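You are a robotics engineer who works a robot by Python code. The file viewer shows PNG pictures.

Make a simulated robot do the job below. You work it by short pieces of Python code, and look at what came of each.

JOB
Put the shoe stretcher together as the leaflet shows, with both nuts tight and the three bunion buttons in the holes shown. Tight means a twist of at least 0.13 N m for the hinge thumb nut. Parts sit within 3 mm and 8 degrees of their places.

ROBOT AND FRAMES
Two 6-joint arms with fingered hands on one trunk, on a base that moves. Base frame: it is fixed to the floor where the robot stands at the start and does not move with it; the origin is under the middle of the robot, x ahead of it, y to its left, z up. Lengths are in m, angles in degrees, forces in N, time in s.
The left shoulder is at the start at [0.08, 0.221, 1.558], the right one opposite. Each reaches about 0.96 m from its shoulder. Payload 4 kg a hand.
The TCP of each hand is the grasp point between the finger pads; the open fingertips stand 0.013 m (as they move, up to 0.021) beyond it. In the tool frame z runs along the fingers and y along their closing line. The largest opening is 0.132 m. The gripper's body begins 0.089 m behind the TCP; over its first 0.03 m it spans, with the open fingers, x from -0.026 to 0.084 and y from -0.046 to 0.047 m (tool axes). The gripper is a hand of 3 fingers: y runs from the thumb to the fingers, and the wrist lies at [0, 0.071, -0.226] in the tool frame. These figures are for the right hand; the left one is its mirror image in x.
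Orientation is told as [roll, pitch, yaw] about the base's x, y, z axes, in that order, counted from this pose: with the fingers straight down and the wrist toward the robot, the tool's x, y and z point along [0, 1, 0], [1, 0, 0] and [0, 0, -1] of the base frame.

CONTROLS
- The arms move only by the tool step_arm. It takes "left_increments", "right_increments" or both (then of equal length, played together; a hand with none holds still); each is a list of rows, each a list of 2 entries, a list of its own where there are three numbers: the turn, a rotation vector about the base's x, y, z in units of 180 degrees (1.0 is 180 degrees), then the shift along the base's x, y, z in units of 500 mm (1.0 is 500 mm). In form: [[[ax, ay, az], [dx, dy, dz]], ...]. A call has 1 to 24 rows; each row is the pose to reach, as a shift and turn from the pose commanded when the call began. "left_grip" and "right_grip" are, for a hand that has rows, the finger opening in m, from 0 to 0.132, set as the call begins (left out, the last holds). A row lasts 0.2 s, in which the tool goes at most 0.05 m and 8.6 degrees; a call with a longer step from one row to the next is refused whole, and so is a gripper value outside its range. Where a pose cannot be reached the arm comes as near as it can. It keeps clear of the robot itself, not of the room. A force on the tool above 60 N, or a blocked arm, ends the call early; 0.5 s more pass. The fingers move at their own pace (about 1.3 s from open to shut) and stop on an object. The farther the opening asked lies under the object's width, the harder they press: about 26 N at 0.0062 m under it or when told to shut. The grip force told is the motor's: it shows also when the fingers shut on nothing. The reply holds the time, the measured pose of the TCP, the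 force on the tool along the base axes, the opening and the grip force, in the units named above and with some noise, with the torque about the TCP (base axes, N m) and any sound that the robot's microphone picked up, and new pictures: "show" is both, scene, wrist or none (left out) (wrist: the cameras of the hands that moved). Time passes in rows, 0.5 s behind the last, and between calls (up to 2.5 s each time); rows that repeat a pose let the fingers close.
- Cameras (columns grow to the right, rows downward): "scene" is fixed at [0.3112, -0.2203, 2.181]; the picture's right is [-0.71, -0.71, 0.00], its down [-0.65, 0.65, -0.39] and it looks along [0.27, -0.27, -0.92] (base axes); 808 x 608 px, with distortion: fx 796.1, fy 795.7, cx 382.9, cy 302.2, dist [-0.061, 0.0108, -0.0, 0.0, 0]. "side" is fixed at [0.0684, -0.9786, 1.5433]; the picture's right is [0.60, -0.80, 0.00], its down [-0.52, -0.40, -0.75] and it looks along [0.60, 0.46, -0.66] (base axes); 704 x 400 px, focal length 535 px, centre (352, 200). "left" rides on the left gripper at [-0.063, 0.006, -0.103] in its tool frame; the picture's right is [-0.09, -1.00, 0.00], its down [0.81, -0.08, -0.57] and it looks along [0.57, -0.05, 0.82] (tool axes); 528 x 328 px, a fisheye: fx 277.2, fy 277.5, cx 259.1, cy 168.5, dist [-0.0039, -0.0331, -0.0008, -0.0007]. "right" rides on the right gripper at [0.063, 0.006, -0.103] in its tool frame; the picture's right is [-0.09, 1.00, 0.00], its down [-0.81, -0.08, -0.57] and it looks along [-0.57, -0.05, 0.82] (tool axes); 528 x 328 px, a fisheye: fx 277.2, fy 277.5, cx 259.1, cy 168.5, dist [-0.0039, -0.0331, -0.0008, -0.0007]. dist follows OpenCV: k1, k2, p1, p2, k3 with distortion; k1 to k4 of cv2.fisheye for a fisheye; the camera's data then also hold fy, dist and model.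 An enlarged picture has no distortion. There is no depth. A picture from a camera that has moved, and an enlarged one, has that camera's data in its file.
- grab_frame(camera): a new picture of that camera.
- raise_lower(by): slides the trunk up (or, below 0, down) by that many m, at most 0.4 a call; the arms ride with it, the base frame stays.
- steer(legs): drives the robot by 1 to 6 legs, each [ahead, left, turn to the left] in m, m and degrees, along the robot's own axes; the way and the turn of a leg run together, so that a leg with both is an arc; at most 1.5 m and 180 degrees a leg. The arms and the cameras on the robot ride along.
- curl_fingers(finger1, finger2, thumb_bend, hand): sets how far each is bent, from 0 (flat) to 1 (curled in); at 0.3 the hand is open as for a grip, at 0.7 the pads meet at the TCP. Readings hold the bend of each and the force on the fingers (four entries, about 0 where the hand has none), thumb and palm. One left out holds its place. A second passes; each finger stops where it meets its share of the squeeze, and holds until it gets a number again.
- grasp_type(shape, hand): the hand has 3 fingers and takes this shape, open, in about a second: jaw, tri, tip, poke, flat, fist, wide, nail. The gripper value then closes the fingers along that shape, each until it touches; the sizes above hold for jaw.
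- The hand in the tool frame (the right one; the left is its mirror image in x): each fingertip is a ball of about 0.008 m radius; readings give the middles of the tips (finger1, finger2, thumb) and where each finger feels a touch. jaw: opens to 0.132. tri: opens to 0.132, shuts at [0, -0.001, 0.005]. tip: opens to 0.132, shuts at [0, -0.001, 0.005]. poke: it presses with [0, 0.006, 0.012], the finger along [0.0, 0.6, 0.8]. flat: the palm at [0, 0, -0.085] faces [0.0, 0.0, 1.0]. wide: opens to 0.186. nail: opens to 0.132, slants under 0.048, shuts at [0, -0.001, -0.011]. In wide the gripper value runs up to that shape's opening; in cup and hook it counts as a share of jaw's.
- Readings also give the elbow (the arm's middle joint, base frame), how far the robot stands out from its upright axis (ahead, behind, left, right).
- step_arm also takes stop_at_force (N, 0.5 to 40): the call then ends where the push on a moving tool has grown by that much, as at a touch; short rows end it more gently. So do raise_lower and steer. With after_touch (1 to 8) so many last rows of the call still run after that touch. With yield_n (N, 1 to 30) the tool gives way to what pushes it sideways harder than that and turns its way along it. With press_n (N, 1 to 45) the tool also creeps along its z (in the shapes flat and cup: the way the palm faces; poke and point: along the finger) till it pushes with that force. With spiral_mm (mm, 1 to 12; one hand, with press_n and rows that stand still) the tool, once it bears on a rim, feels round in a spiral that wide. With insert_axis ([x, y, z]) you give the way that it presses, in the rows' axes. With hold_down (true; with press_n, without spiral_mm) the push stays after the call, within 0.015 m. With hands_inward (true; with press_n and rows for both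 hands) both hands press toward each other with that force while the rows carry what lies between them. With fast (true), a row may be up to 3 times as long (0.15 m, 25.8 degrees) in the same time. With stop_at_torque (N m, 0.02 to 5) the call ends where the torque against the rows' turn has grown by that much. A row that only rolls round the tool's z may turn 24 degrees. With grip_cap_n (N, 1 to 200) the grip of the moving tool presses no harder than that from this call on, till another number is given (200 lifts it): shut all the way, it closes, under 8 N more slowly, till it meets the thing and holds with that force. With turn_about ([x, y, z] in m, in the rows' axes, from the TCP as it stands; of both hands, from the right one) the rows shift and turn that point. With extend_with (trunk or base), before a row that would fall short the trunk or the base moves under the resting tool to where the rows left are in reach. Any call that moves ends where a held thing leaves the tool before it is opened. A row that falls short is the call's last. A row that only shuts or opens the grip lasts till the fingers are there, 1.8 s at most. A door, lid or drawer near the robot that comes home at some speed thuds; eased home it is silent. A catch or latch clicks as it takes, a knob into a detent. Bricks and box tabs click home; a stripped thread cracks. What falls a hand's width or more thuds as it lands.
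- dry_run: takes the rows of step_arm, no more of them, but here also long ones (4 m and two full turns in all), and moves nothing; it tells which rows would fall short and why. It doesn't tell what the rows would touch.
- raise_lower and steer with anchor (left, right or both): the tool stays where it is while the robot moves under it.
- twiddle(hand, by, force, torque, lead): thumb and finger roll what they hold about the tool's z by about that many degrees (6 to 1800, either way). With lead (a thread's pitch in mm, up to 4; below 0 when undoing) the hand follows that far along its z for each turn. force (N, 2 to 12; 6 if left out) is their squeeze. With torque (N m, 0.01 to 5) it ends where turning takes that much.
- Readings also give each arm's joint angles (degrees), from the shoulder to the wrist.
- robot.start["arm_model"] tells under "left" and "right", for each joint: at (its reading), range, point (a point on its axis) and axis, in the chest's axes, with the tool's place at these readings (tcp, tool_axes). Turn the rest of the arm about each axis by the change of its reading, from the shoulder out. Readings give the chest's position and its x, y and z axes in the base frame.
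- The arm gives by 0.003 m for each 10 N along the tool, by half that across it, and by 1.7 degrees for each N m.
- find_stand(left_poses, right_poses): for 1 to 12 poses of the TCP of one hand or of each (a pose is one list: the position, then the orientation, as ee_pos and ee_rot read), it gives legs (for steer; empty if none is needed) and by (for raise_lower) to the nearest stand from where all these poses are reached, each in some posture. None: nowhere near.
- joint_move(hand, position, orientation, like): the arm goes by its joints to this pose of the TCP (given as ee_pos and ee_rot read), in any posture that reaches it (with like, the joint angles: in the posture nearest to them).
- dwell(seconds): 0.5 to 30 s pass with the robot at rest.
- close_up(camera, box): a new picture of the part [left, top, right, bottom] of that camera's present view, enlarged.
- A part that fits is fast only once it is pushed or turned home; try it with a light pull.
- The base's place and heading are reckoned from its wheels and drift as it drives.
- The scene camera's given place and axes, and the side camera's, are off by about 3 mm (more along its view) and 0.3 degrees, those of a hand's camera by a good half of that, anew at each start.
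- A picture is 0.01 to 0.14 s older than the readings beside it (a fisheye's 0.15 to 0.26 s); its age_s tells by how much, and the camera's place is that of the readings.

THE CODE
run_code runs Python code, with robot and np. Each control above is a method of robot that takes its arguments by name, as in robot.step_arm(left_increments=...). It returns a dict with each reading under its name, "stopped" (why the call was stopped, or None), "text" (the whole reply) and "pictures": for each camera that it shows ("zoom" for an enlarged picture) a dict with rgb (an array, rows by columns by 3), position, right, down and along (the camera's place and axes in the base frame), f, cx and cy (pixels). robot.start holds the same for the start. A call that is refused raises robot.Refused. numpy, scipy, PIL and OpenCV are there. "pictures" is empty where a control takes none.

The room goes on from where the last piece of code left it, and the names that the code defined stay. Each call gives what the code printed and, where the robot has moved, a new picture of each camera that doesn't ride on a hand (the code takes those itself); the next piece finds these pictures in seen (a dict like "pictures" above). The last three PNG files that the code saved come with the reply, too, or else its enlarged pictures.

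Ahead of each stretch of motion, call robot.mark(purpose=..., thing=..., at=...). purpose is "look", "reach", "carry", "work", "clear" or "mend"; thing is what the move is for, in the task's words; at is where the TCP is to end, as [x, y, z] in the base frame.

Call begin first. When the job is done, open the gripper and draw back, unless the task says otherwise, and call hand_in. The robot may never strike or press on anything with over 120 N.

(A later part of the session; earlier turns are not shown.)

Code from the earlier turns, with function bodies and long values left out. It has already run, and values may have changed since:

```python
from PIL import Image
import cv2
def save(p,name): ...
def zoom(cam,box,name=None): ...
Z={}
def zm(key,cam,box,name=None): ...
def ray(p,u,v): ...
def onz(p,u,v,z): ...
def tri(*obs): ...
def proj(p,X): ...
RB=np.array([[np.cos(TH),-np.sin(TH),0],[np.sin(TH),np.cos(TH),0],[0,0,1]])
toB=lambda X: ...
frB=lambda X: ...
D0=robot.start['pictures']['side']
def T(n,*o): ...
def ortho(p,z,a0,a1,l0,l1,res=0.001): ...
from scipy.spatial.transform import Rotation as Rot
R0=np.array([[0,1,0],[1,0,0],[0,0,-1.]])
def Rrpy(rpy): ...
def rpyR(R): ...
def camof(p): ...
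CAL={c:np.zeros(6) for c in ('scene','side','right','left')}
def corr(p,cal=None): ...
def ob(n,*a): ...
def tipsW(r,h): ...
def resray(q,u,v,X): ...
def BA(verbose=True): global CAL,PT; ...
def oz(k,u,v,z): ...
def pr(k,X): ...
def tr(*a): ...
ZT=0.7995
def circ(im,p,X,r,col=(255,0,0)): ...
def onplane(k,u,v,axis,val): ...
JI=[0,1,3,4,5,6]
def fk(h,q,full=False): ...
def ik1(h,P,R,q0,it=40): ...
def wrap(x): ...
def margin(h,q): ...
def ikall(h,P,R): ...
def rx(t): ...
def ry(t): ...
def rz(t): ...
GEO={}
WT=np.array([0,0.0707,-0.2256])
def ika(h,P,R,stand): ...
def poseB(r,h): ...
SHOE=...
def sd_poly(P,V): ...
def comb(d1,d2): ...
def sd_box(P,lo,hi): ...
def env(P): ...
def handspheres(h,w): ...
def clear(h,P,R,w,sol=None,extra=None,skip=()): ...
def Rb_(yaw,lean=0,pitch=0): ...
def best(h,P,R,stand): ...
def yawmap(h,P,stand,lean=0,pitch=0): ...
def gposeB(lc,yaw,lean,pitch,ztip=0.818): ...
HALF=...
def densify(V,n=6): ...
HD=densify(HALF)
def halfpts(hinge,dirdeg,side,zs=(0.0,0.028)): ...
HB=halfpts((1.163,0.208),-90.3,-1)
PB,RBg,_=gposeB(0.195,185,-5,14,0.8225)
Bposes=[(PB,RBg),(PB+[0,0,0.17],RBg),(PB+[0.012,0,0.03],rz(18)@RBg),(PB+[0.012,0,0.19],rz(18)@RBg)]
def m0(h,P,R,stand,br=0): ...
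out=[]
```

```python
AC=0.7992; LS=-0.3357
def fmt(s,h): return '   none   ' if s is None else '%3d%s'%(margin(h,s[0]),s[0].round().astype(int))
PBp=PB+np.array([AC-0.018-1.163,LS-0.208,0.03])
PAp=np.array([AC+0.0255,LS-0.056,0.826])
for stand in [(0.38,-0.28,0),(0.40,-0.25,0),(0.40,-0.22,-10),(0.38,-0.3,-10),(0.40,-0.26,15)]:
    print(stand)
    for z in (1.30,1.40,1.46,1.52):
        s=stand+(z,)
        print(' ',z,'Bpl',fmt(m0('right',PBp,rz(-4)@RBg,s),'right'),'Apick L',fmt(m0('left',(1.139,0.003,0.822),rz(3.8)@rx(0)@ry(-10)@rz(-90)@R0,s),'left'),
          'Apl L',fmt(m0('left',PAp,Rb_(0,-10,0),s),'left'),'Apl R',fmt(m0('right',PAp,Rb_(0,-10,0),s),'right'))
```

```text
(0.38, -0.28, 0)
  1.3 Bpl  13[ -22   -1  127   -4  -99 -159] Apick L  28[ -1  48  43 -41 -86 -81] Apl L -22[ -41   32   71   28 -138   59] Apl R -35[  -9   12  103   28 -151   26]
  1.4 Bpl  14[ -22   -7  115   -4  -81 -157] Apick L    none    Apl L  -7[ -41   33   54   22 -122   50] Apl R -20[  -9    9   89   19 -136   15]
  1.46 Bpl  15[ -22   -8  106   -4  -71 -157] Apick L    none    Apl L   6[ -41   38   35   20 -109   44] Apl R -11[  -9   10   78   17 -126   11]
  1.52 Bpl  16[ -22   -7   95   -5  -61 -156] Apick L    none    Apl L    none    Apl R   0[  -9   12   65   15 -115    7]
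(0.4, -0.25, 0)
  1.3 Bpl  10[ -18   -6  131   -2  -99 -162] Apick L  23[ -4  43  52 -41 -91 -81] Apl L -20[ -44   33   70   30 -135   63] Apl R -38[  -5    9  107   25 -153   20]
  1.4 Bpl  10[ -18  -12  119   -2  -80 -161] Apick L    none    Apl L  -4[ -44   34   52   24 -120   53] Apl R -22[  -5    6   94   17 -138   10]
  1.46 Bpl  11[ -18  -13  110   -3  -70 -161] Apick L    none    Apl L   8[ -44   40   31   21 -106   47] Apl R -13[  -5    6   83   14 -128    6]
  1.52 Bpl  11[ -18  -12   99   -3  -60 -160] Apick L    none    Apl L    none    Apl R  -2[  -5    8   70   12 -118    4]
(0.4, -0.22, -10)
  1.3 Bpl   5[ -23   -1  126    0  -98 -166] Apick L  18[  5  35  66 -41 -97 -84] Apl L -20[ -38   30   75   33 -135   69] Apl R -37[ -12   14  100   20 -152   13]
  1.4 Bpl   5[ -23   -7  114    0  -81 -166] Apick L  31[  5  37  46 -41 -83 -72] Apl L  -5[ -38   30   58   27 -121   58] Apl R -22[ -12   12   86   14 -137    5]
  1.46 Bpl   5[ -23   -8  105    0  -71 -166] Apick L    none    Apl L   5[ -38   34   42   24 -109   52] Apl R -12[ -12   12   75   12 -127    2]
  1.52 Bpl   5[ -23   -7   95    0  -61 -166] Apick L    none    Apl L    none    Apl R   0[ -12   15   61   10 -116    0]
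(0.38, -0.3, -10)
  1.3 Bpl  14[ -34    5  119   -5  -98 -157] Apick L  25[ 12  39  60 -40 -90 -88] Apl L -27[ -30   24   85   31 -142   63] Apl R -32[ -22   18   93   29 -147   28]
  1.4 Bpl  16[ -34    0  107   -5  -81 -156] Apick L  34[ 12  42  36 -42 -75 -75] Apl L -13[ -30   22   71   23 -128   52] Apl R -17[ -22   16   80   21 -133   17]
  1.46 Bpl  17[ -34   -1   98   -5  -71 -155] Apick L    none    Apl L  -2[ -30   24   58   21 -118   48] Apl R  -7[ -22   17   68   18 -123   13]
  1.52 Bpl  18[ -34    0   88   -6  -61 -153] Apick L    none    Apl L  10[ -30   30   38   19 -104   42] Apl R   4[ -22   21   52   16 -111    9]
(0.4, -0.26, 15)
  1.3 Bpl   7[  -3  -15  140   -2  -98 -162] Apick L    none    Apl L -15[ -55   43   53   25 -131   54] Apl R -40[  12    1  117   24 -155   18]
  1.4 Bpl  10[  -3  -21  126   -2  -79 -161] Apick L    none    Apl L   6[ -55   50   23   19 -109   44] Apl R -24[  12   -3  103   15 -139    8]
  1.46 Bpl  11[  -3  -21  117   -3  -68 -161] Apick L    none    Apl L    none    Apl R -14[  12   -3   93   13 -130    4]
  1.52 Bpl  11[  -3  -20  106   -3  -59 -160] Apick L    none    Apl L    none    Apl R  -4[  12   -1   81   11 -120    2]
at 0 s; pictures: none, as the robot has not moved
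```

```python
from scipy.spatial.transform import Slerp
from scipy.ndimage import gaussian_filter1d
DRIFT={0:np.zeros(6)}; STAND=0; LAST=dict(robot.start)
def dT(d):
    "reported base frame -> true base frame, pivot near the bench"
    R=Rot.from_rotvec(d[3:]).as_matrix(); c=frB([0.8,-0.2,0.85]); return R,c-R@c+d[:3]
def corr(p,cal=None,drift=None):
    cam=camof(p); c=(cal or CAL)[cam]
    R=np.stack([p['right'],p['down'],p['along']],1).astype(float)
    U,_,Vt=np.linalg.svd(R);R=U@Vt
    pos=np.array(p['position'])+R@c[:3]; R2=R@cv2.Rodrigues(np.array(c[3:],float))[0]
    if cam in('left','right'):
        Rd,td=dT((drift or DRIFT)[p.get('stand',0)]); pos=Rd@pos+td; R2=Rd@R2
    q=dict(p); q['position']=pos; q['right'],q['down'],q['along']=R2.T; q['cam']=cam
    return q
def pose(h,r=None,stand=None):
    r=r or LAST; Rd,td=dT(DRIFT[STAND if stand is None else stand])
    return toB(Rd@np.array(r[h+'_ee_pos'])+td),RB.T@Rd@Rrpy(r[h+'_ee_rot'])
def rep(P):
    Rd,td=dT(DRIFT[STAND]); return Rd.T@(frB(P)-td)
def repv(v):
    Rd,td=dT(DRIFT[STAND]); return Rd.T@frB(v)
def standnow():
    Rd,td=dT(DRIFT[STAND]); x,y,hd=LAST['robot x, y, heading']; p=toB(Rd@np.array([x,y,0])+td)
    return (p[0],p[1],hd+30.5+np.degrees(DRIFT[STAND][5]),LAST['chest position'][2])
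def ang(R1,R2): return np.degrees(Rot.from_matrix(R2@R1.T).magnitude())
def path(start,wps,v=0.04,w=7.5,n=None,smooth=0.6,ease=True):
    W=[start]+[(np.array(p,float),r) for p,r in wps]
    d=np.array([max(np.linalg.norm(W[i+1][0]-W[i][0])/v,ang(W[i][1],W[i+1][1])/w,1e-3) for i in range(len(W)-1)]); s=np.r_[0,np.cumsum(d)]
    N=600; t=np.linspace(0,s[-1],N); t[-1]=s[-1]
    P=np.stack([np.interp(t,s,[x[0][k] for x in W]) for k in range(3)],1)
    Q=Slerp(s,Rot.from_matrix([x[1] for x in W]))(t).as_quat()
    for i in range(1,N):
        if Q[i]@Q[i-1]<0: Q[i]*=-1
    X=np.c_[P,Q]
    if len(W)>2 and smooth:
        Xe=np.vstack([2*X[0]-X[:0:-1],X,2*X[-1]-X[-2::-1]]); X=gaussian_filter1d(Xe,min(smooth/s[-1]*N,N/5),axis=0)[N-1:2*N-1]
    if n is None: n=int(np.ceil(s[-1]+(1.5 if ease else 0)))
    wt=np.ones(n)
    if ease and n>=4: wt[0]=0.55;wt[-1]=0.4;wt[-2]=0.75
    u=np.cumsum(wt)/wt.sum()*(N-1)
    Y=np.stack([np.interp(u,np.arange(N),X[:,k]) for k in range(7)],1)
    return [(y[:3],Rot.from_quat(y[3:]).as_matrix()) for y in Y]
def check(h,rows,w=0.06,stand=None,extra=None,skip=(),held=None,verbose=False):
    stand=stand or standnow(); q=np.array([LAST[h+'_joint angles'][i] for i in JI]); mm=99;cc=(9,);dq=0;q4=999
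    for i,(P,R) in enumerate(rows):
        ss=ika(h,P,R,stand)
        if not ss: print('row',i,'out of reach');mm=-99;continue
        s=min(ss,key=lambda s:np.abs(wrap(s[0]-q))[3:].sum()); 
        if i: dq=max(dq,np.abs(s[0]-q).max())
        q=s[0]; m=margin(h,q); mm=min(mm,m); c=clear(h,P,R,w,s,extra,skip); q4=min(q4,q[2])
        if c[0]<cc[0]: cc=c+(i,)
        if verbose: print(i,P,q.round(),round(m),c,s[1].round(2))
    print(h,len(rows),'rows; margin %.0f, min elbow %.0f, max dq %.0f, clearance'%(mm,q4,dq),cc,'end q',q.round())
def incs(base,rows):
    P0,R0_=base
    return [[(repv(Rot.from_matrix(R@R0_.T).as_rotvec())/np.pi).tolist(),(repv(P-P0)/0.5).tolist()] for P,R in rows]
def eul(R):
    z=R[:,2]; y=R[:,1]; return 'yaw %.1f lean %.1f pitch %.1f'%(np.degrees(np.arctan2(y[1],y[0])),np.degrees(np.arctan2(-z[1],-z[2])),np.degrees(np.arcsin(-z[0])))
def tell(r,hs):
    global LAST
    LAST={**LAST,**r}
    for h in hs:
        P,R=pose(h); print(h,'t=%.1f'%r['time'],P,eul(R),'F',toB(r[h+'_force']).round(1),'M',toB(r[h+'_moment']).round(2),'w',r[h+'_gripper_width'],'g',r[h+'_grasp_force'],'ff',r[h+'_finger forces'],'q',r[h+'_joint angles'])
    if r['stopped']: print('STOPPED:',r['stopped'])
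    known=('time','left_','right_','trunk travel','robot x','stands out','chest ')
    for line in r['text'].split('\n'):
        if line and not line.startswith(known): print('  >',line)
    return r
def go(left=None,right=None,left_grip=None,right_grip=None,base=None,**kw):
    rows={h:x for h,x in (('left',left),('right',right)) if x is not None}; n=max(len(x) for x in rows.values())
    for h in rows: rows[h]=list(rows[h])+[rows[h][-1]]*(n-len(rows[h]))
    b={h:(base or {}).get(h) or pose(h) for h in rows}
    nch=int(np.ceil(n/24)); sz=int(np.ceil(n/nch))
    for i in range(0,n,sz):
        a={h+'_increments':incs(b[h],rows[h][i:i+sz]) for h in rows}
        if i==0:
            if left_grip is not None: a['left_grip']=left_grip
            if right_grip is not None: a['right_grip']=right_grip
        r=robot.step_arm(**a,**kw); b={h:rows[h][min(i+sz,n)-1] for h in rows}
        if r['stopped']: break
    return tell(r,list(rows))
def mark(purpose,thing,P): robot.mark(purpose=purpose,thing=thing,at=[float(x) for x in rep(P)])
def hz(key,h,box=None,name=None):
    z=robot.grab_frame(camera=h)['pictures'][h] if box is None else zoom(h,box)
    z['cam']=h; z['stand']=STAND; z['r']=LAST; Z[key]=z
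    if name: (Image.fromarray(z['rgb']).resize((1056,656),Image.LANCZOS) if box is None else Image.fromarray(z['rgb'])).save(name)
    return z
# first move, given in the start frame
b2=lambda x,y,z:toB([x,y,z]); Rs=lambda yaw,pitch=0: RB.T@ry(pitch)@rz(yaw)@R0
rR=path(pose('right'),[(b2(0.56,-0.25,1.0),Rs(35,-8)),(b2(0.50,-0.24,1.17),Rs(90,-5)),(b2(0.47,-0.205,1.29),Rs(135,0))],n=22)
rL=path(pose('left'),[(b2(0.52,0.12,1.03),Rs(0,-18)),(b2(0.40,0.30,1.22),Rs(-20,-55))],n=22)
check('right',rR,verbose=True);check('left',rL,verbose=True)
print(robot.dry_run(left_increments=incs(pose('left'),rL),right_increments=incs(pose('right'),rR))['text'])
```

```text
0 [0.6275 0.1077 0.9479] [  -0.   37.   41.   -3. -117.   -4.] -2 (0.1449, 'table', 22) [ 0.4  -0.02  1.28]
1 [0.6238 0.0997 0.9586] [  -0.   33.   51.   -8. -121.  -11.] -6 (0.1575, 'table', 22) [ 0.38 -0.03  1.26]
2 [0.6201 0.0918 0.9692] [  -1.   29.   59.  -12. -123.  -18.] -8 (0.1704, 'table', 22) [ 0.36 -0.04  1.25]
3 [0.6164 0.0839 0.9798] [  -1.   26.   66.  -17. -124.  -26.] -9 (0.1834, 'table', 22) [ 0.35 -0.05  1.24]
4 [0.6126 0.0761 0.9907] [  -1.   23.   73.  -22. -124.  -34.] -9 (0.1968, 'table', 22) [ 0.33 -0.06  1.23]
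5 [0.608  0.0698 1.0042] [  -2.   20.   79.  -26. -124.  -42.] -9 (0.2127, 'table', 22) [ 0.32 -0.06  1.22]
6 [0.6019 0.066  1.0225] [  -2.   18.   85.  -30. -124.  -51.] -9 (0.2331, 'table', 22) [ 0.31 -0.07  1.21]
7 [0.5952 0.0633 1.0426] [  -3.   17.   90.  -34. -125.  -59.] -10 (0.2554, 'table', 22) [ 0.3  -0.07  1.21]
8 [0.5884 0.0607 1.0629] [  -4.   16.   95.  -38. -125.  -68.] -10 (0.2779, 'table', 22) [ 0.3  -0.07  1.21]
9 [0.5816 0.0581 1.0833] [  -5.   15.   99.  -41. -124.  -76.] -9 (0.2989, 'table', 28) [ 0.29 -0.07  1.21]
10 [0.5748 0.0555 1.1036] [  -5.   14.  104.  -44. -124.  -84.] -9 (0.3189, 'table', 28) [ 0.28 -0.08  1.2 ]
11 [0.568  0.0529 1.1239] [  -6.   14.  108.  -46. -123.  -93.] -8 (0.339, 'table', 28) [ 0.28 -0.08  1.2 ]
12 [0.5612 0.0503 1.1442] [  -7.   13.  113.  -48. -122. -101.] -7 (0.3592, 'table', 28) [ 0.28 -0.08  1.2 ]
13 [0.5545 0.0484 1.164 ] [  -7.   13.  116.  -48. -121. -108.] -6 (0.3776, 'shoe', 28) [ 0.28 -0.08  1.2 ]
14 [0.548  0.0488 1.1826] [  -8.   13.  120.  -48. -120. -115.] -5 (0.3887, 'shoe', 28) [ 0.28 -0.07  1.2 ]
15 [0.5417 0.0507 1.2002] [  -8.   14.  123.  -48. -120. -122.] -5 (0.3993, 'shoe', 28) [ 0.28 -0.07  1.2 ]
16 [0.5353 0.0529 1.2176] [  -9.   15.  125.  -47. -120. -129.] -5 (0.4106, 'shoe', 28) [ 0.28 -0.07  1.2 ]
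17 [0.529  0.0551 1.235 ] [ -10.   16.  128.  -46. -120. -136.] -5 (0.4225, 'shoe', 28) [ 0.29 -0.06  1.21]
18 [0.5226 0.0572 1.2525] [ -10.   17.  130.  -44. -120. -142.] -5 (0.4351, 'shoe', 28) [ 0.29 -0.06  1.21]
19 [0.5163 0.0594 1.2699] [ -11.   19.  132.  -42. -121. -148.] -6 (0.4484, 'shoe', 28) [ 0.3  -0.05  1.22]
20 [0.5115 0.061  1.283 ] [ -11.   20.  133.  -40. -122. -153.] -7 (0.4588, 'shoe', 28) [ 0.3  -0.04  1.22]
21 [0.509  0.0619 1.29  ] [ -11.   21.  134.  -39. -123. -155.] -8 (0.4645, 'shoe', 28) [ 0.31 -0.04  1.22]
right 22 rows; margin -10, min elbow 41, max dq 10, clearance (0.1449, 'table', 22, 0) end q [ -11.   21.  134.  -39. -123. -155.]
0 [0.5097 0.2404 0.9896] [ -26.   42.   39.   18. -116.   29.] -1 (0.2427, 'table', 22) [0.24 0.25 1.31]
1 [0.494  0.2567 0.9948] [ -25.   36.   52.   17. -120.   29.] -5 (0.2583, 'table', 22) [0.21 0.25 1.28]
2 [0.4782 0.273  1.    ] [ -24.   31.   61.   16. -123.   29.] -8 (0.274, 'table', 22) [0.18 0.26 1.26]
3 [0.4624 0.2893 1.0052] [ -22.   27.   69.   14. -125.   27.] -10 (0.2899, 'table', 22) [0.16 0.26 1.24]
4 [0.4467 0.3057 1.0104] [ -21.   23.   76.   13. -127.   26.] -12 (0.306, 'table', 22) [0.14 0.26 1.23]
5 [0.4309 0.322  1.0156] [ -19.   20.   82.   11. -128.   23.] -13 (0.3222, 'table', 22) [0.11 0.26 1.22]
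6 [0.4152 0.3381 1.0209] [ -17.   17.   87.    9. -129.   21.] -14 (0.3386, 'table', 22) [0.1  0.26 1.21]
7 [0.3994 0.3534 1.0273] [ -15.   14.   93.    7. -129.   18.] -14 (0.3558, 'table', 22) [0.08 0.26 1.2 ]
8 [0.3837 0.3663 1.0366] [ -13.   11.   98.    5. -130.   15.] -15 (0.375, 'table', 22) [0.06 0.26 1.2 ]
9 [0.3679 0.3761 1.0494] [ -12.    8.  104.    3. -130.   12.] -15 (0.3964, 'table', 22) [0.04 0.26 1.19]
10 [0.3522 0.3842 1.0642] [ -11.    5.  110.   -0. -131.    8.] -16 (0.4192, 'table', 22) [0.02 0.25 1.19]
11 [0.3364 0.3918 1.0795] [ -10.    3.  115.   -3. -131.    5.] -16 (0.4424, 'table', 22) [0.01 0.25 1.19]
12 [0.3207 0.3995 1.0948] [  -9.   -0.  121.   -5. -130.    1.] -15 (0.4656, 'table', 22) [-0.01  0.24  1.18]
13 [0.3049 0.4071 1.1102] [  -7.   -3.  126.   -8. -130.   -3.] -15 (0.4888, 'table', 22) [-0.03  0.24  1.18]
14 [0.2892 0.4147 1.1256] [  -5.   -5.  131.   -9. -129.   -7.] -14 (0.5121, 'table', 22) [-0.04  0.23  1.18]
15 [0.2735 0.4223 1.1409] [  -3.   -8.  135.  -11. -127.  -11.] -12 (0.5354, 'table', 22) [-0.06  0.22  1.18]
16 [0.2577 0.4299 1.1563] [  -1.  -10.  139.  -12. -125.  -16.] -10 (0.5587, 'table', 22) [-0.07  0.21  1.18]
17 [0.242  0.4375 1.1716] [   2.  -13.  143.  -12. -123.  -20.] -8 (0.582, 'table', 22) [-0.08  0.21  1.18]
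18 [0.2262 0.4451 1.187 ] [   6.  -15.  147.  -12. -121.  -25.] -6 (0.6052, 'table', 22) [-0.09  0.19  1.19]
19 [0.2105 0.4527 1.2023] [  11.  -17.  150.  -11. -118.  -30.] -3 (0.6285, 'table', 22) [-0.1   0.18  1.19]
20 [0.1987 0.4585 1.2139] [  15.  -18.  152.   -9. -116.  -34.] -5 (0.646, 'table', 22) [-0.1   0.17  1.19]
21 [0.1924 0.4615 1.22  ] [  17.  -19.  154.   -8. -115.  -36.] -7 (0.6552, 'table', 22) [-0.1   0.16  1.19]
left 22 rows; margin -16, min elbow 39, max dq 13, clearance (0.2427, 'table', 22, 0) end q [  17.  -19.  154.   -8. -115.  -36.]
left hand would fall short: row 1, 2, 3, 4, 5, 6, 7, 8, 9, 10, 11, 12, 13, 14, 15, 16, 17, 18, 19, 20, 21, 22 (row 1: joint 5 at its end (1 is at the shoulder); short by 0.006 m and 0.0 degrees; no clear posture reaches the last pose from here; it does with the base -0.071 m ahead and -0.071 to the left; it does with the tool turned by [-16.0, -13.0, -22.0] degrees about the base axes; with extend_with the robot looks for a place from which the rows are in reach)
right hand would fall short: row 1, 2, 3, 4, 5, 6, 7, 8, 9, 10, 11, 12, 13, 14, 15, 16, 17, 18, 19, 20, 21, 22 (row 1: joint 5 at its end (1 is at the shoulder); short by 0.008 m and 3.0 degrees; no clear posture reaches the last pose from here; it does with the base -0.071 m ahead and 0.071 to the left; it does with the tool turned by [-11.0, -11.0, 0.0] degrees about the base axes; with extend_with the robot looks for a place from which the rows are in reach)
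left fingertips at the last pose, as now bent (base frame): [[0.439, 0.264, 1.272], [0.444, 0.287, 1.278], [0.361, 0.327, 1.161]]
right fingertips at the last pose, as now bent (base frame): [[0.408, -0.159, 1.287], [0.425, -0.142, 1.287], [0.522, -0.256, 1.288]]
at 0 s; pictures: scene, side
```

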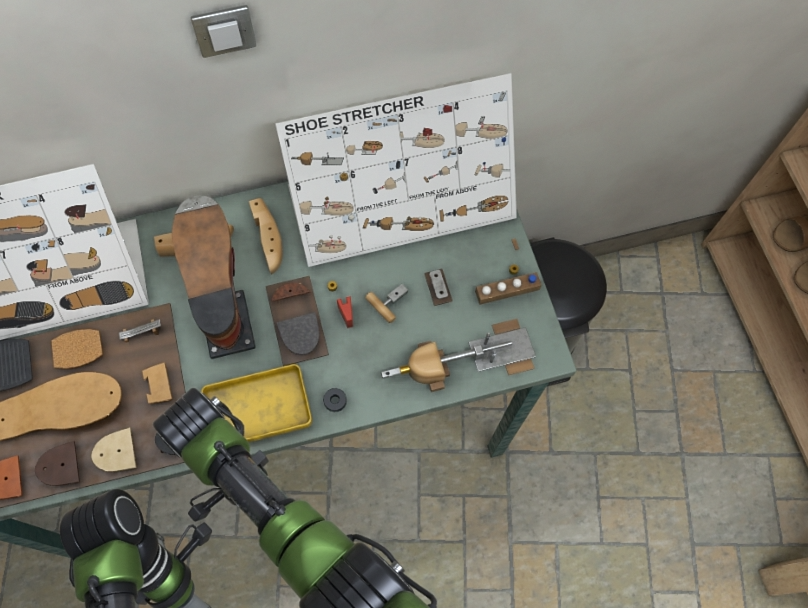

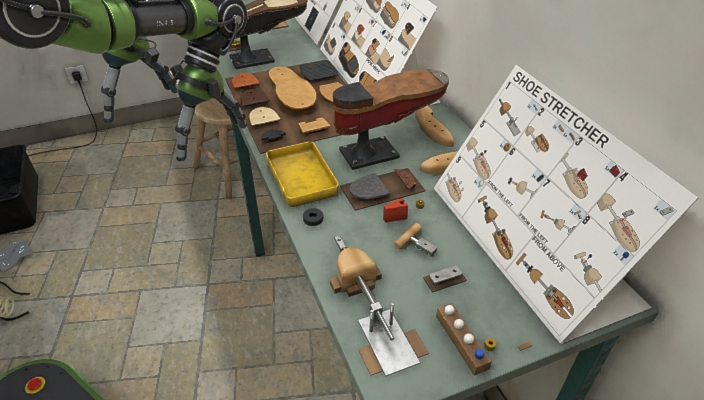

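```python
def fka(h,q,stand):
    g=GEO[h];s=g['s']; Rb=rz(stand[2]); C=np.array([stand[0],stand[1],stand[3]])+Rb@np.array([0.0046,0,0]); sh=C+Rb@g['sh']
    Ra=Rb@rz(s*q[0]); Rf=Ra@ry(-q[1]-q[2])
    W_=sh+Ra@ry(-q[1])@np.array([g['u'][0],0,g['u'][1]])+Rf@np.array([g['f'][0],0,g['f'][1]])
    R=Rf@rz(s*q[3])@ry(-q[4])@rz(s*q[5])@g['R0']; U,_,Vt=np.linalg.svd(R);R=U@Vt
    return W_-R@WT,R
def qof(h,P,R,stand=None,near=None):
    ss=ika(h,np.array(P,float),R,stand or standnow())
    near=np.array([LAST[h+'_joint angles'][i] for i in JI]) if near is None else near
    return min(ss,key=lambda s:np.abs(s[0]-near)[3:].sum())[0]
def jwps(h,start,poses,stand=None,m=8):
    "waypoints by joint interpolation"
    stand=stand or standnow(); q=qof(h,*start,stand); out=[]
    for P,R in poses:
        q2=qof(h,P,R,stand,q) if P is not None else np.array(R,float)
        out+=[fka(h,q+(q2-q)*t,stand) for t in np.arange(1,m)/m]+[(np.array(P,float),R) if P is not None else fka(h,q2,stand)]; q=q2
    return out
ST1=(0.52,-0.15,50,1.44); ST2=(0.39,-0.25,-8,1.44)
print([fmt(m0('right',P,R,ST1),'right') for P,R in Bposes])
def chest2B(P,R,fr,to):
    Q=rz(to[2]-fr[2]); p=np.array(P,float)-[fr[0],fr[1],0]; return Q@p+[to[0],to[1],0],Q@R
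HOV=(np.array([1.09,0.17,1.05]),Rb_(185,-5,8))
PR,RR=chest2B(*HOV,ST1,standnow()); print(frB(PR),fmt(m0('right',*HOV,ST1),'right'),fmt(m0('right',PR,RR,standnow()),'right'))
rR=path(pose('right'),jwps('right',pose('right'),[(PR,RR)]),n=22)
for yaw,pit in ((-50,-40),(-70,-40),(-60,-50)):
    PL,RL=b2(0.45,0.24,1.06),Rs(yaw,pit); print(fmt(m0('left',PL,RL,standnow()),'left'),fmt(m0('left',PL,RL,standnow()[:3]+(1.44,)),'left'))
PL,RL=b2(0.45,0.24,1.06),Rs(-60,-50)
rL=path(pose('left'),jwps('left',pose('left'),[(PL,RL)]),n=22)
check('right',rR,verbose=True);check('left',rL,verbose=True)
print(robot.dry_run(left_increments=incs(pose('left'),rL),right_increments=incs(pose('right'),rR))['text'])
```

```text
[' 37[   6   33   49  -14  -58 -134]', ' 28[   6   33   77  -12  -86 -141]', ' 14[   7   35   51   -4  -59 -158]', ' 12[   7   36   76   -3  -85 -159]']
[ 0.6111 -0.2319  1.05  ]  17[   0   24  102  -19  -98 -140]  34[   0   18   90  -19  -81 -135]
 15[  -8  -17  126  -31 -100  -40]  -3[  -8   -8  140  -36 -119  -53]
 21[-11 -20 125 -41 -90 -52]   6[ -11  -12  141  -43 -107  -67]
 21[-11 -24 126 -38 -83 -36]   5[ -11  -18  142  -39 -101  -50]
0 [0.6324 0.1179 0.9429] [   0.   40.   36.   -1. -114.   -4.] 1 (0.1387, 'table', 22) [ 0.41 -0.01  1.29]
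1 [0.6375 0.1285 0.9444] [   0.   39.   39.   -2. -112.  -10.] 3 (0.1406, 'table', 22) [ 0.41 -0.02  1.29]
2 [0.6421 0.1386 0.9465] [   0.   38.   41.   -3. -110.  -17.] 5 (0.1436, 'table', 22) [ 0.4  -0.02  1.28]
3 [0.6453 0.1474 0.9498] [   0.   36.   44.   -4. -109.  -23.] 6 (0.1486, 'table', 22) [ 0.4  -0.02  1.28]
4 [0.6478 0.1555 0.9539] [   0.   35.   46.   -5. -107.  -30.] 8 (0.1545, 'table', 22) [ 0.39 -0.02  1.27]
5 [0.6494 0.1624 0.9585] [   0.   34.   49.   -5. -105.  -36.] 10 (0.1575, 'table', 28) [ 0.39 -0.03  1.27]
6 [0.6498 0.1677 0.9638] [   0.   33.   52.   -6. -104.  -43.] 11 (0.1584, 'table', 28) [ 0.38 -0.03  1.27]
7 [0.6498 0.1722 0.9692] [   0.   32.   54.   -7. -102.  -49.] 13 (0.1601, 'table', 28) [ 0.38 -0.03  1.26]
8 [0.649  0.175  0.9749] [   0.   31.   57.   -8. -101.  -56.] 14 (0.1626, 'table', 28) [ 0.37 -0.04  1.26]
9 [0.6477 0.1765 0.9808] [  0.  30.  60.  -9. -99. -62.] 16 (0.1659, 'table', 28) [ 0.37 -0.04  1.25]
10 [0.6462 0.1768 0.9866] [  0.  29.  62. -10. -97. -69.] 18 (0.1697, 'table', 28) [ 0.36 -0.04  1.25]
11 [0.6444 0.1752 0.9924] [  0.  28.  65. -11. -96. -75.] 19 (0.1741, 'table', 28) [ 0.36 -0.04  1.24]
12 [0.6427 0.1728 0.9982] [ -0.  27.  68. -12. -94. -82.] 21 (0.1788, 'table', 28) [ 0.35 -0.05  1.24]
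13 [0.6411 0.1689 1.0039] [ -0.  26.  71. -13. -92. -88.] 23 (0.184, 'table', 28) [ 0.35 -0.05  1.24]
14 [0.6398 0.1636 1.0096] [ -0.  25.  73. -14. -91. -95.] 24 (0.1896, 'table', 28) [ 0.34 -0.05  1.23]
15 [0.6389 0.1575 1.0154] [  -0.   23.   76.  -15.  -89. -101.] 26 (0.1955, 'table', 28) [ 0.34 -0.06  1.23]
16 [0.6388 0.1499 1.0214] [  -0.   22.   79.  -16.  -88. -108.] 27 (0.2021, 'table', 28) [ 0.33 -0.06  1.23]
17 [0.639  0.1416 1.0275] [  -0.   21.   82.  -16.  -86. -114.] 29 (0.209, 'table', 28) [ 0.33 -0.06  1.22]
18 [0.6401 0.1324 1.0342] [  -0.   20.   84.  -17.  -85. -121.] 30 (0.212, 'shoe', 25) [ 0.32 -0.07  1.22]
19 [0.6419 0.1222 1.0415] [  -0.   19.   87.  -18.  -83. -127.] 32 (0.214, 'shoe', 25) [ 0.32 -0.07  1.22]
20 [0.6434 0.1145 1.047 ] [  -0.   18.   89.  -19.  -82. -132.] 33 (0.2154, 'shoe', 27) [ 0.31 -0.07  1.21]
21 [0.6443 0.1104 1.05  ] [  -0.   18.   90.  -19.  -81. -135.] 34 (0.2159, 'shoe', 27) [ 0.31 -0.07  1.21]
right 22 rows; margin 1, min elbow 36, max dq 7, clearance (0.1387, 'table', 22, 0) end q [  -0.   18.   90.  -19.  -81. -135.]
0 [0.5177 0.2398 0.9791] [ -27.   46.   31.   17. -111.   26.] 4 (0.2298, 'table', 22) [0.25 0.25 1.32]
1 [0.5163 0.2551 0.9655] [ -26.   42.   37.   14. -110.   23.] 5 (0.2225, 'table', 22) [0.23 0.25 1.3 ]
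2 [0.5138 0.2703 0.9533] [ -25.   38.   41.   11. -109.   20.] 6 (0.2173, 'table', 22) [0.22 0.25 1.29]
3 [0.5097 0.2851 0.9432] [ -24.   35.   46.    8. -107.   17.] 8 (0.215, 'table', 22) [0.2  0.26 1.27]
4 [0.504  0.2996 0.935 ] [ -23.   31.   51.    5. -106.   13.] 9 (0.2155, 'table', 22) [0.18 0.26 1.26]
5 [0.4966 0.3137 0.9291] [ -23.   27.   56.    2. -104.   10.] 11 (0.219, 'table', 22) [0.16 0.26 1.24]
6 [0.4877 0.3273 0.9254] [ -22.   24.   61.   -1. -103.    7.] 12 (0.2254, 'table', 22) [0.14 0.26 1.23]
7 [0.4772 0.3402 0.9238] [ -21.   20.   66.   -4. -101.    3.] 14 (0.2344, 'table', 22) [0.12 0.26 1.22]
8 [0.4652 0.3525 0.9244] [ -20.   16.   71.   -7. -100.    0.] 15 (0.2459, 'table', 22) [0.09 0.26 1.21]
9 [0.4518 0.364  0.9272] [-19.  13.  76. -10. -98.  -3.] 17 (0.2598, 'table', 22) [0.07 0.25 1.2 ]
10 [0.4371 0.3748 0.9321] [-18.   9.  81. -13. -97.  -7.] 18 (0.276, 'table', 22) [0.05 0.25 1.19]
11 [0.4212 0.3847 0.9391] [-18.   5.  86. -16. -95. -10.] 20 (0.294, 'table', 22) [0.02 0.25 1.19]
12 [0.4044 0.3937 0.9481] [-17.   1.  91. -19. -94. -13.] 21 (0.3138, 'table', 22) [0.   0.24 1.18]
13 [0.3869 0.4018 0.9587] [-16.  -2.  96. -21. -92. -16.] 23 (0.3348, 'table', 22) [-0.02  0.24  1.18]
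14 [0.3692 0.4089 0.9707] [-15.  -6. 101. -24. -91. -19.] 24 (0.3565, 'table', 22) [-0.04  0.23  1.18]
15 [0.3517 0.4149 0.9837] [-14.  -9. 105. -27. -90. -22.] 25 (0.3784, 'table', 22) [-0.06  0.22  1.18]
16 [0.3345 0.4201 0.9975] [-14. -12. 110. -29. -89. -25.] 26 (0.4003, 'table', 22) [-0.08  0.22  1.18]
17 [0.3176 0.4245 1.0118] [-13. -15. 114. -32. -87. -28.] 28 (0.4222, 'table', 22) [-0.1   0.21  1.19]
18 [0.301  0.4282 1.0268] [-12. -18. 118. -34. -86. -30.] 29 (0.444, 'table', 22) [-0.12  0.2   1.19]
19 [0.2846 0.4315 1.0422] [-12. -21. 121. -36. -85. -33.] 26 (0.4658, 'table', 22) [-0.14  0.2   1.19]
20 [0.2724 0.4339 1.0538] [-11. -23. 124. -38. -84. -35.] 23 (0.4821, 'table', 22) [-0.15  0.19  1.2 ]
21 [0.2659 0.4352 1.06  ] [-11. -24. 126. -38. -83. -36.] 21 (0.4908, 'table', 22) [-0.15  0.19  1.2 ]
left 22 rows; margin 4, min elbow 31, max dq 5, clearance (0.215, 'table', 22, 3) end q [-11. -24. 126. -38. -83. -36.]
every row is in reach
left fingertips at the last pose, as now bent (base frame): [[0.469, 0.171, 1.078], [0.482, 0.183, 1.094], [0.427, 0.306, 1.029]]
right fingertips at the last pose, as now bent (base frame): [[0.549, -0.186, 1.055], [0.566, -0.169, 1.058], [0.664, -0.281, 1.038]]
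at 0 s; pictures: scene, side
```

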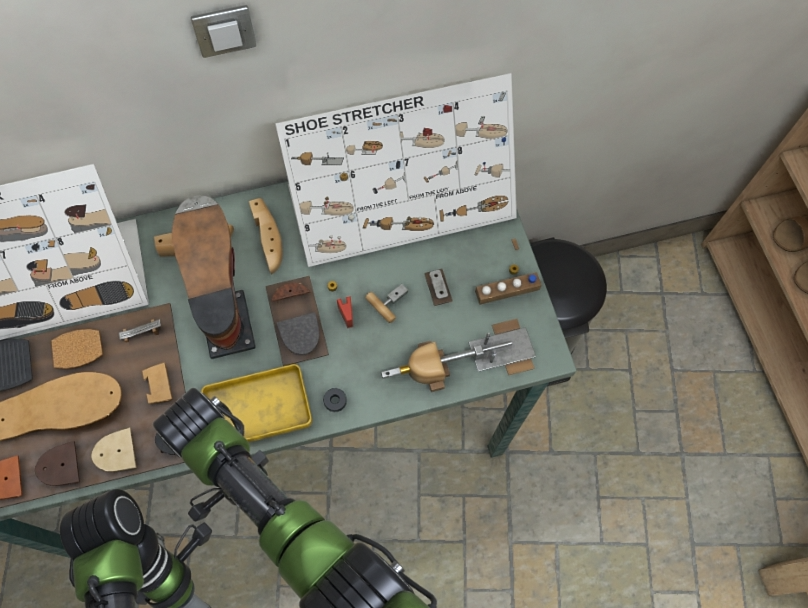

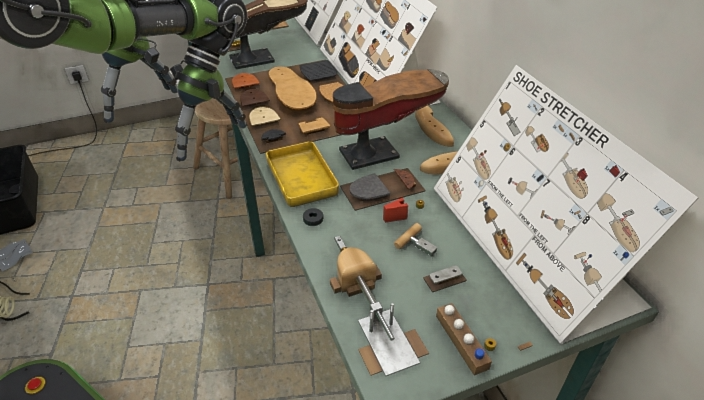

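```python
rR=path(pose('right'),jwps('right',pose('right'),[(PR+[0,0,0.118],RR)]),n=21)
PL,RL=b2(0.50,0.24,1.17),Rs(-65,-45)
rL=path(pose('left'),jwps('left',pose('left'),[(PL,RL)]),n=21)
check('right',rR);check('left',rL)
d=robot.dry_run(left_increments=incs(pose('left'),rL),right_increments=incs(pose('right'),rR))['text'];print(d)
assert d.startswith('every row')
mark('reach','right toe half',HOV[0]+[0,0,0.118])
go(left=rL,right=rR,left_grip=0.058,right_grip=0.05)
def leg(fr,to):
    "steer leg from stand fr to stand to, as an arc"
    d=rz(-fr[2])[:2,:2]@(np.array(to[:2])-np.array(fr[:2])); th=np.radians(to[2]-fr[2])
    if abs(th)<1e-4: return [d[0],d[1],0]
    V=np.array([[np.sin(th),-(1-np.cos(th))],[1-np.cos(th),np.sin(th)]])/th
    v=np.linalg.solve(V,d); return [float(v[0]),float(v[1]),float(np.degrees(th))]
print(standnow(),leg(standnow(),ST1))
zm('d_hand3','side',[0,0,330,190],'a.png');hz('r1','right',None,'b.png')
print(LAST['right_fingertips'],LAST['right_bend'])
```

```text
right 21 rows; margin 1, min elbow 36, max dq 7, clearance (0.1417, 'table', 22, 0) end q [  -0.   24.  102.  -19.  -98. -140.]
left 21 rows; margin 3, min elbow 31, max dq 6, clearance (0.2251, 'table', 22, 2) end q [  -9.   -8.  133.  -40. -103.  -59.]
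every row is in reach
left fingertips at the last pose, as now bent (base frame): [[0.516, 0.169, 1.182], [0.531, 0.179, 1.197], [0.478, 0.309, 1.145]]
right fingertips at the last pose, as now bent (base frame): [[0.549, -0.186, 1.173], [0.566, -0.169, 1.176], [0.664, -0.281, 1.156]]
left t=5.5 [0.3056 0.4598 1.1696] yaw -41.3 lean -26.8 pitch -37.6 F [ 0.3  0.4 -0.4] M [ 0.01 -0.02 -0.01] w 0.0577 g 0.0 ff [0.0, 0.0, 0.1, 0.0, 0.0, 0.1] q [-9.0, -8.9, 0.0, 134.8, -40.1, -102.8, -58.8]
right t=5.5 [0.6426 0.1115 1.1699] yaw 166.5 lean -7.3 pitch 5.9 F [ 0.1 -0.1 -0.6] M [-0.   -0.01  0.01] w 0.0489 g 0.0 ff [0.0, 0.0, 0.1, 0.0, 0.0, 0.1] q [-0.4, 23.6, 0.0, 103.0, -19.0, -98.4, -140.6]
  > left joints allow a turn about the tool's z of: [100.0, -20.0]
  > right joints allow a turn about the tool's z of: [30.0, -30.0]
(np.float64(0.0003257733975681876), np.float64(-0.002129289011251615), np.float64(30.6), 1.5587) [0.3021390335224233, -0.4510478152847804, 19.4]
[[0.0118, 0.0326, 0.0052], [-0.0115, 0.0337, 0.0043], [0.0008, -0.0339, 0.0038]] [0.55, 0.55, 0.55]
at 6 s; pictures: scene, side, a.png, b.png
```

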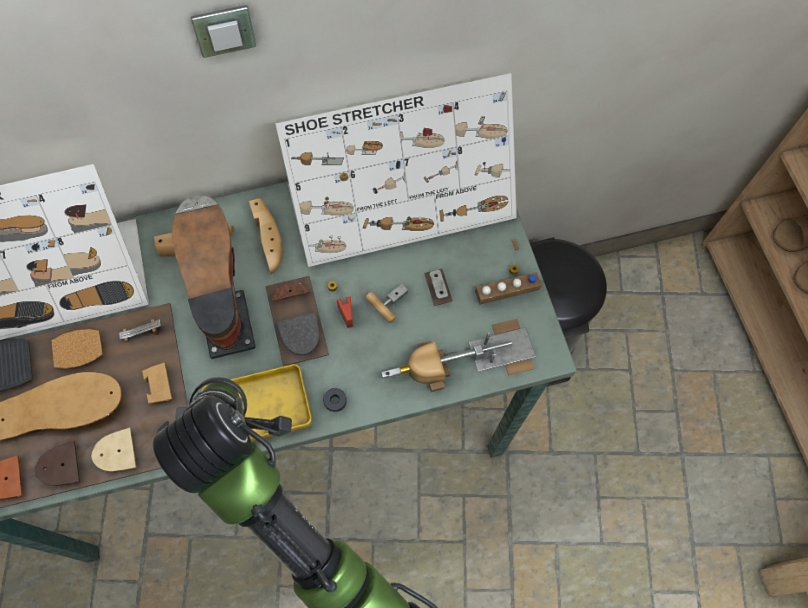

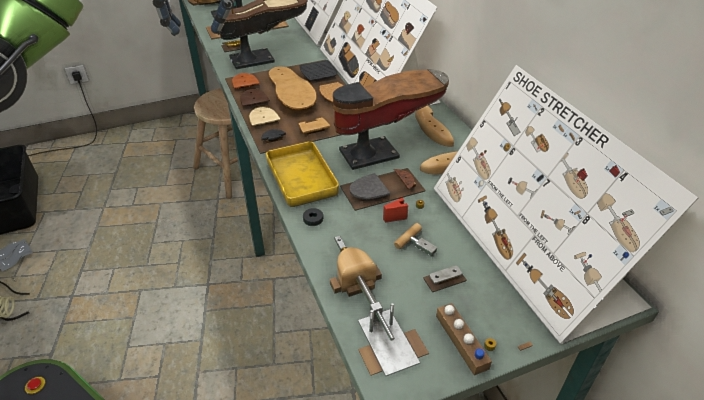

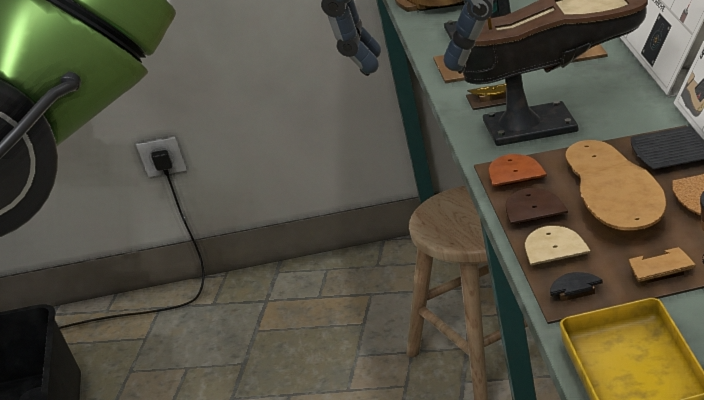

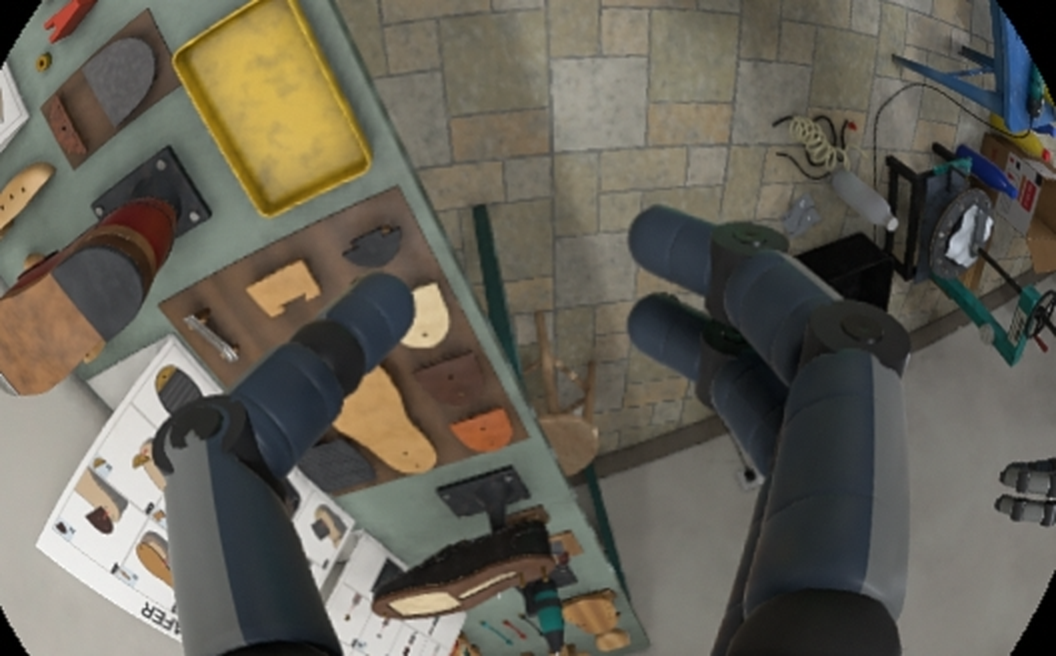

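```python
def toolpt(key,u,v,axis,val):
    z=Z[key]; h=z['cam']; P,R=pose(h,z['r'],z['stand']); o,d=ray(corr(z),u,v); o=(toB(o)-P)@R; d=toB(d)@R
    return o+d*(val-o[axis])/d[axis]
for n,u,v,x in [('f1 PIP',430,165,0.022),('f1 DIP',375,120,0.021),('f1 tip',330,119,0.012),('f2 tip',329,162,-0.012),('th PIP',100,213,0.010),('th DIP',164,178,0.0),('th tip',190,153,0.0),('f1 base',410,310,0.02),('th base',130,325,0.008)]:
    print(n,toolpt('r1',u,v,0,x))
Z['start_right']['r']=robot.start;Z['start_right']['stand']=0
for n,u,v,x in [('open f1 PIP',447,171,0.022),('f1 DIP',430,124,0.021),('f1 tip',412,117,0.012),('th PIP',88,222,0.01),('th tip',117,160,0.0)]:
    print(n,toolpt('start_right',u,v,0,x))
```

```text
f1 PIP [ 0.022   0.0488 -0.0497]
f1 DIP [ 0.021   0.043  -0.0194]
f1 tip [0.012  0.0313 0.0018]
f2 tip [-0.012   0.0322  0.0044]
th PIP [ 0.01   -0.0525 -0.0464]
th DIP [ 0.     -0.0402 -0.015 ]
th tip [ 0.     -0.0325  0.0033]
f1 base [ 0.02    0.0274 -0.0871]
th base [ 0.008  -0.0289 -0.0829]
open f1 PIP [ 0.022   0.0571 -0.0501]
f1 DIP [ 0.021   0.0691 -0.0193]
f1 tip [0.012  0.0754 0.0056]
th PIP [ 0.01   -0.0558 -0.0489]
th tip [ 0.     -0.0737  0.0069]
at 6 s; pictures: none, as the robot has not moved
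```

```python
def handspheres(h,w):
    s=1 if h=='right' else -1; S=[]
    axv=np.array([0,-0.6383,0.7698])
    S+=[(*WT,0.052),(*(WT+axv*0.045),0.037),(*(WT+axv*0.075),0.035)]
    for y in (-0.02,0,0.02): S.append((0,y,-0.115,0.029))
    S+=[(0,0.01,-0.135,0.032),(s*0.072,0.007,-0.114,0.018),(s*0.048,0.005,-0.118,0.010),(s*0.05,0.02,-0.135,0.010),(-s*0.037,0.003,-0.117,0.018)]
    yt=w/2+0.008; yk=np.interp(yt,[0.008,0.033,0.075],[0.046,0.051,0.057]); yd=np.interp(yt,[0.008,0.033,0.075],[0.026,0.043,0.069])
    for x,sg in ((0.012,1),(-0.012,1),(0,-1)):
        A=np.array([x,sg*0.028,-0.09]);K=np.array([x,sg*yk,-0.048]);D=np.array([x,sg*yd,-0.018]);T_=np.array([x,sg*yt,0.005])
        S+=[(*A,0.012),(*((A+K)/2),0.012),(*K,0.012),(*D,0.010),(*((D+T_)/2),0.009),(*T_,0.008)]
    return np.array(S)
print([clear('right',PB+[0,0,dz],RBg,0.05,skip=('table',)) for dz in (0,0.03,0.06,0.1,0.13)])
print([clear('right',PB+[0.012,0,dz],rz(16)@RBg,0.03,skip=('table',)) for dz in (0,0.03,0.06,0.1,0.13)])
ST1=(0.52,-0.13,50,1.44)
print([fmt(m0('right',P,R,ST1),'right') for P,R in Bposes])
mark('reach','right toe half',HOV[0]+[0,0.02,0])
r=robot.steer(legs=[leg(standnow(),ST1)]); STAND=1; DRIFT[1]=np.zeros(6); tell(r,['right','left']); print(standnow())
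if not r['stopped']:
    r=robot.raise_lower(by=-0.118); tell(r,['right','left']); print(standnow())
hz('r2','right',None,'b.png')
```

```text
[(0.0112, 'shoe', 7), (0.0063, 'shoe', 13), (0.0063, 'shoe', 13), (0.009, 'shoe', 13), (0.0137, 'shoe', 14)]
[(0.0087, 'wall', 3), (0.0087, 'wall', 3), (0.0067, 'shoe', 13), (0.0087, 'wall', 3), (0.0087, 'wall', 3)]
[' 35[   7   30   54  -13  -60 -136]', ' 27[   7   31   81  -11  -87 -143]', ' 12[   9   32   56   -3  -61 -159]', ' 11[   9   34   79   -3  -86 -161]']
right t=8.5 [1.0769 0.2163 1.169 ] yaw -172.4 lean -4.7 pitch 8.4 F [ 0.8  0.7 -0.8] M [0.   0.04 0.01] w 0.0489 g 0.0 ff [0.0, 0.0, 0.0, 0.1, 0.0, 0.1] q [-0.5, 23.4, 0.0, 103.4, -19.1, -98.7, -140.7]
left t=8.5 [0.6378 0.4174 1.1711] yaw -20.1 lean -38.2 pitch -26.0 F [ 0.2 -0.6  0.2] M [-0.03  0.01  0.01] w 0.0577 g 0.1 ff [0.1, 0.0, 0.1, 0.1, 0.0, 0.1] q [-8.9, -9.1, 0.0, 135.1, -40.0, -102.7, -58.8]
(np.float64(0.5113474501946785), np.float64(-0.12194521384376168), np.float64(51.7), 1.558)
right t=10.6 [1.0749 0.2165 1.0532] yaw -172.4 lean -4.8 pitch 8.1 F [0.4 0.1 0.8] M [ 0.03 -0.02  0.01] w 0.0489 g 0.0 ff [0.1, 0.0, 0.0, 0.2, 0.0, 0.0] q [-0.4, 23.5, 0.0, 102.9, -19.0, -98.3, -140.6]
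left t=10.6 [0.6336 0.4192 1.0529] yaw -20.1 lean -38.1 pitch -26.2 F [-0.8  0.4 -0.1] M [-0.01  0.   -0.03] w 0.0577 g 0.1 ff [0.0, 0.1, 0.1, 0.0, 0.1, 0.0] q [-8.9, -9.1, 0.0, 134.8, -40.0, -102.6, -58.6]
(np.float64(0.5172915053451334), np.float64(-0.11647089120362152), np.float64(51.7), 1.4423)
at 11 s; pictures: scene, side, b.png
```

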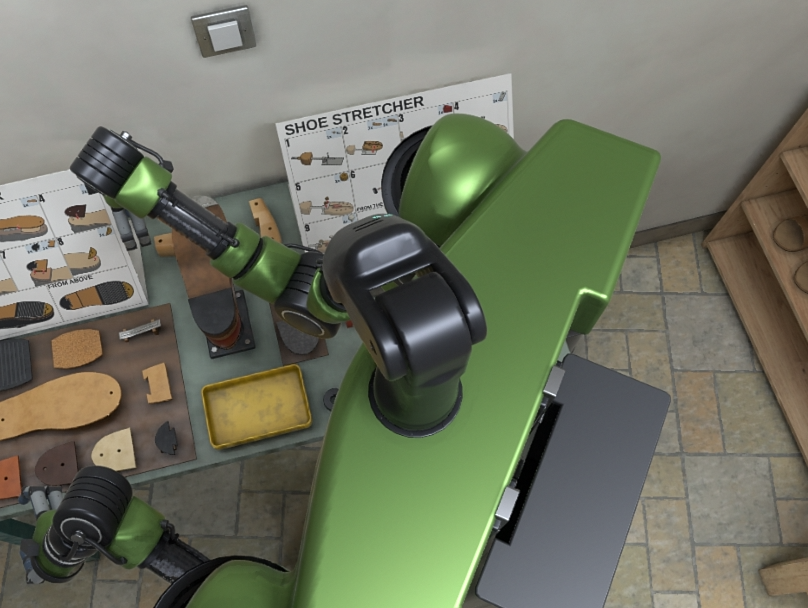

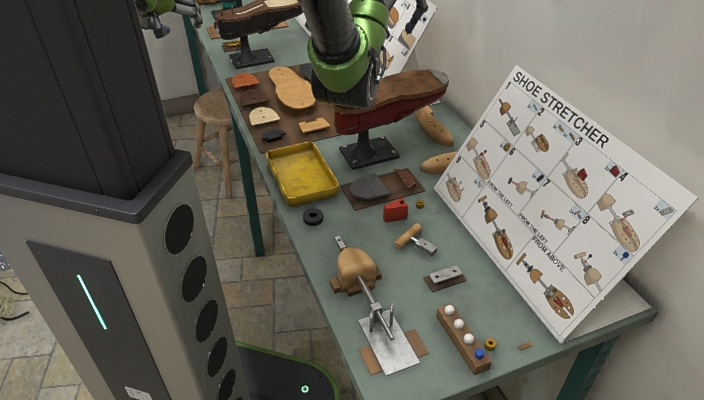

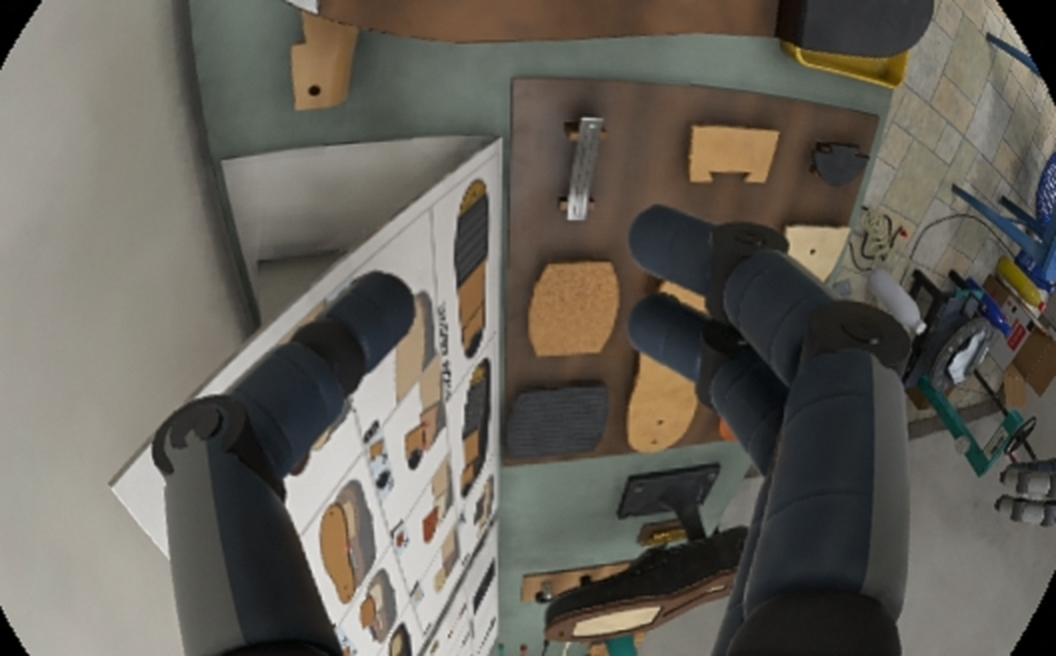

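```python
def standnow():
    Rd,td=dT(DRIFT[STAND]); c=toB(Rd@np.array(LAST['chest position'])+td); x=toB(Rd@np.array(LAST['chest axes'][0])); hd=np.degrees(np.arctan2(x[1],x[0]))
    p=c-rz(hd)@[0.0046,0,0]; return (float(p[0]),float(p[1]),float(hd),float(c[2]))
print(standnow())
hz('r2a','right',[95,0,275,130],'a.png')
hz('r2b','right',[245,20,455,150],'b.png')
zm('s2','scene',[110,280,260,460],'c.png')
```

```text
(0.5140548862585851, -0.12100319511045654, 51.686424922994725, 1.4423)
at 11 s; pictures: a.png, b.png, c.png
```

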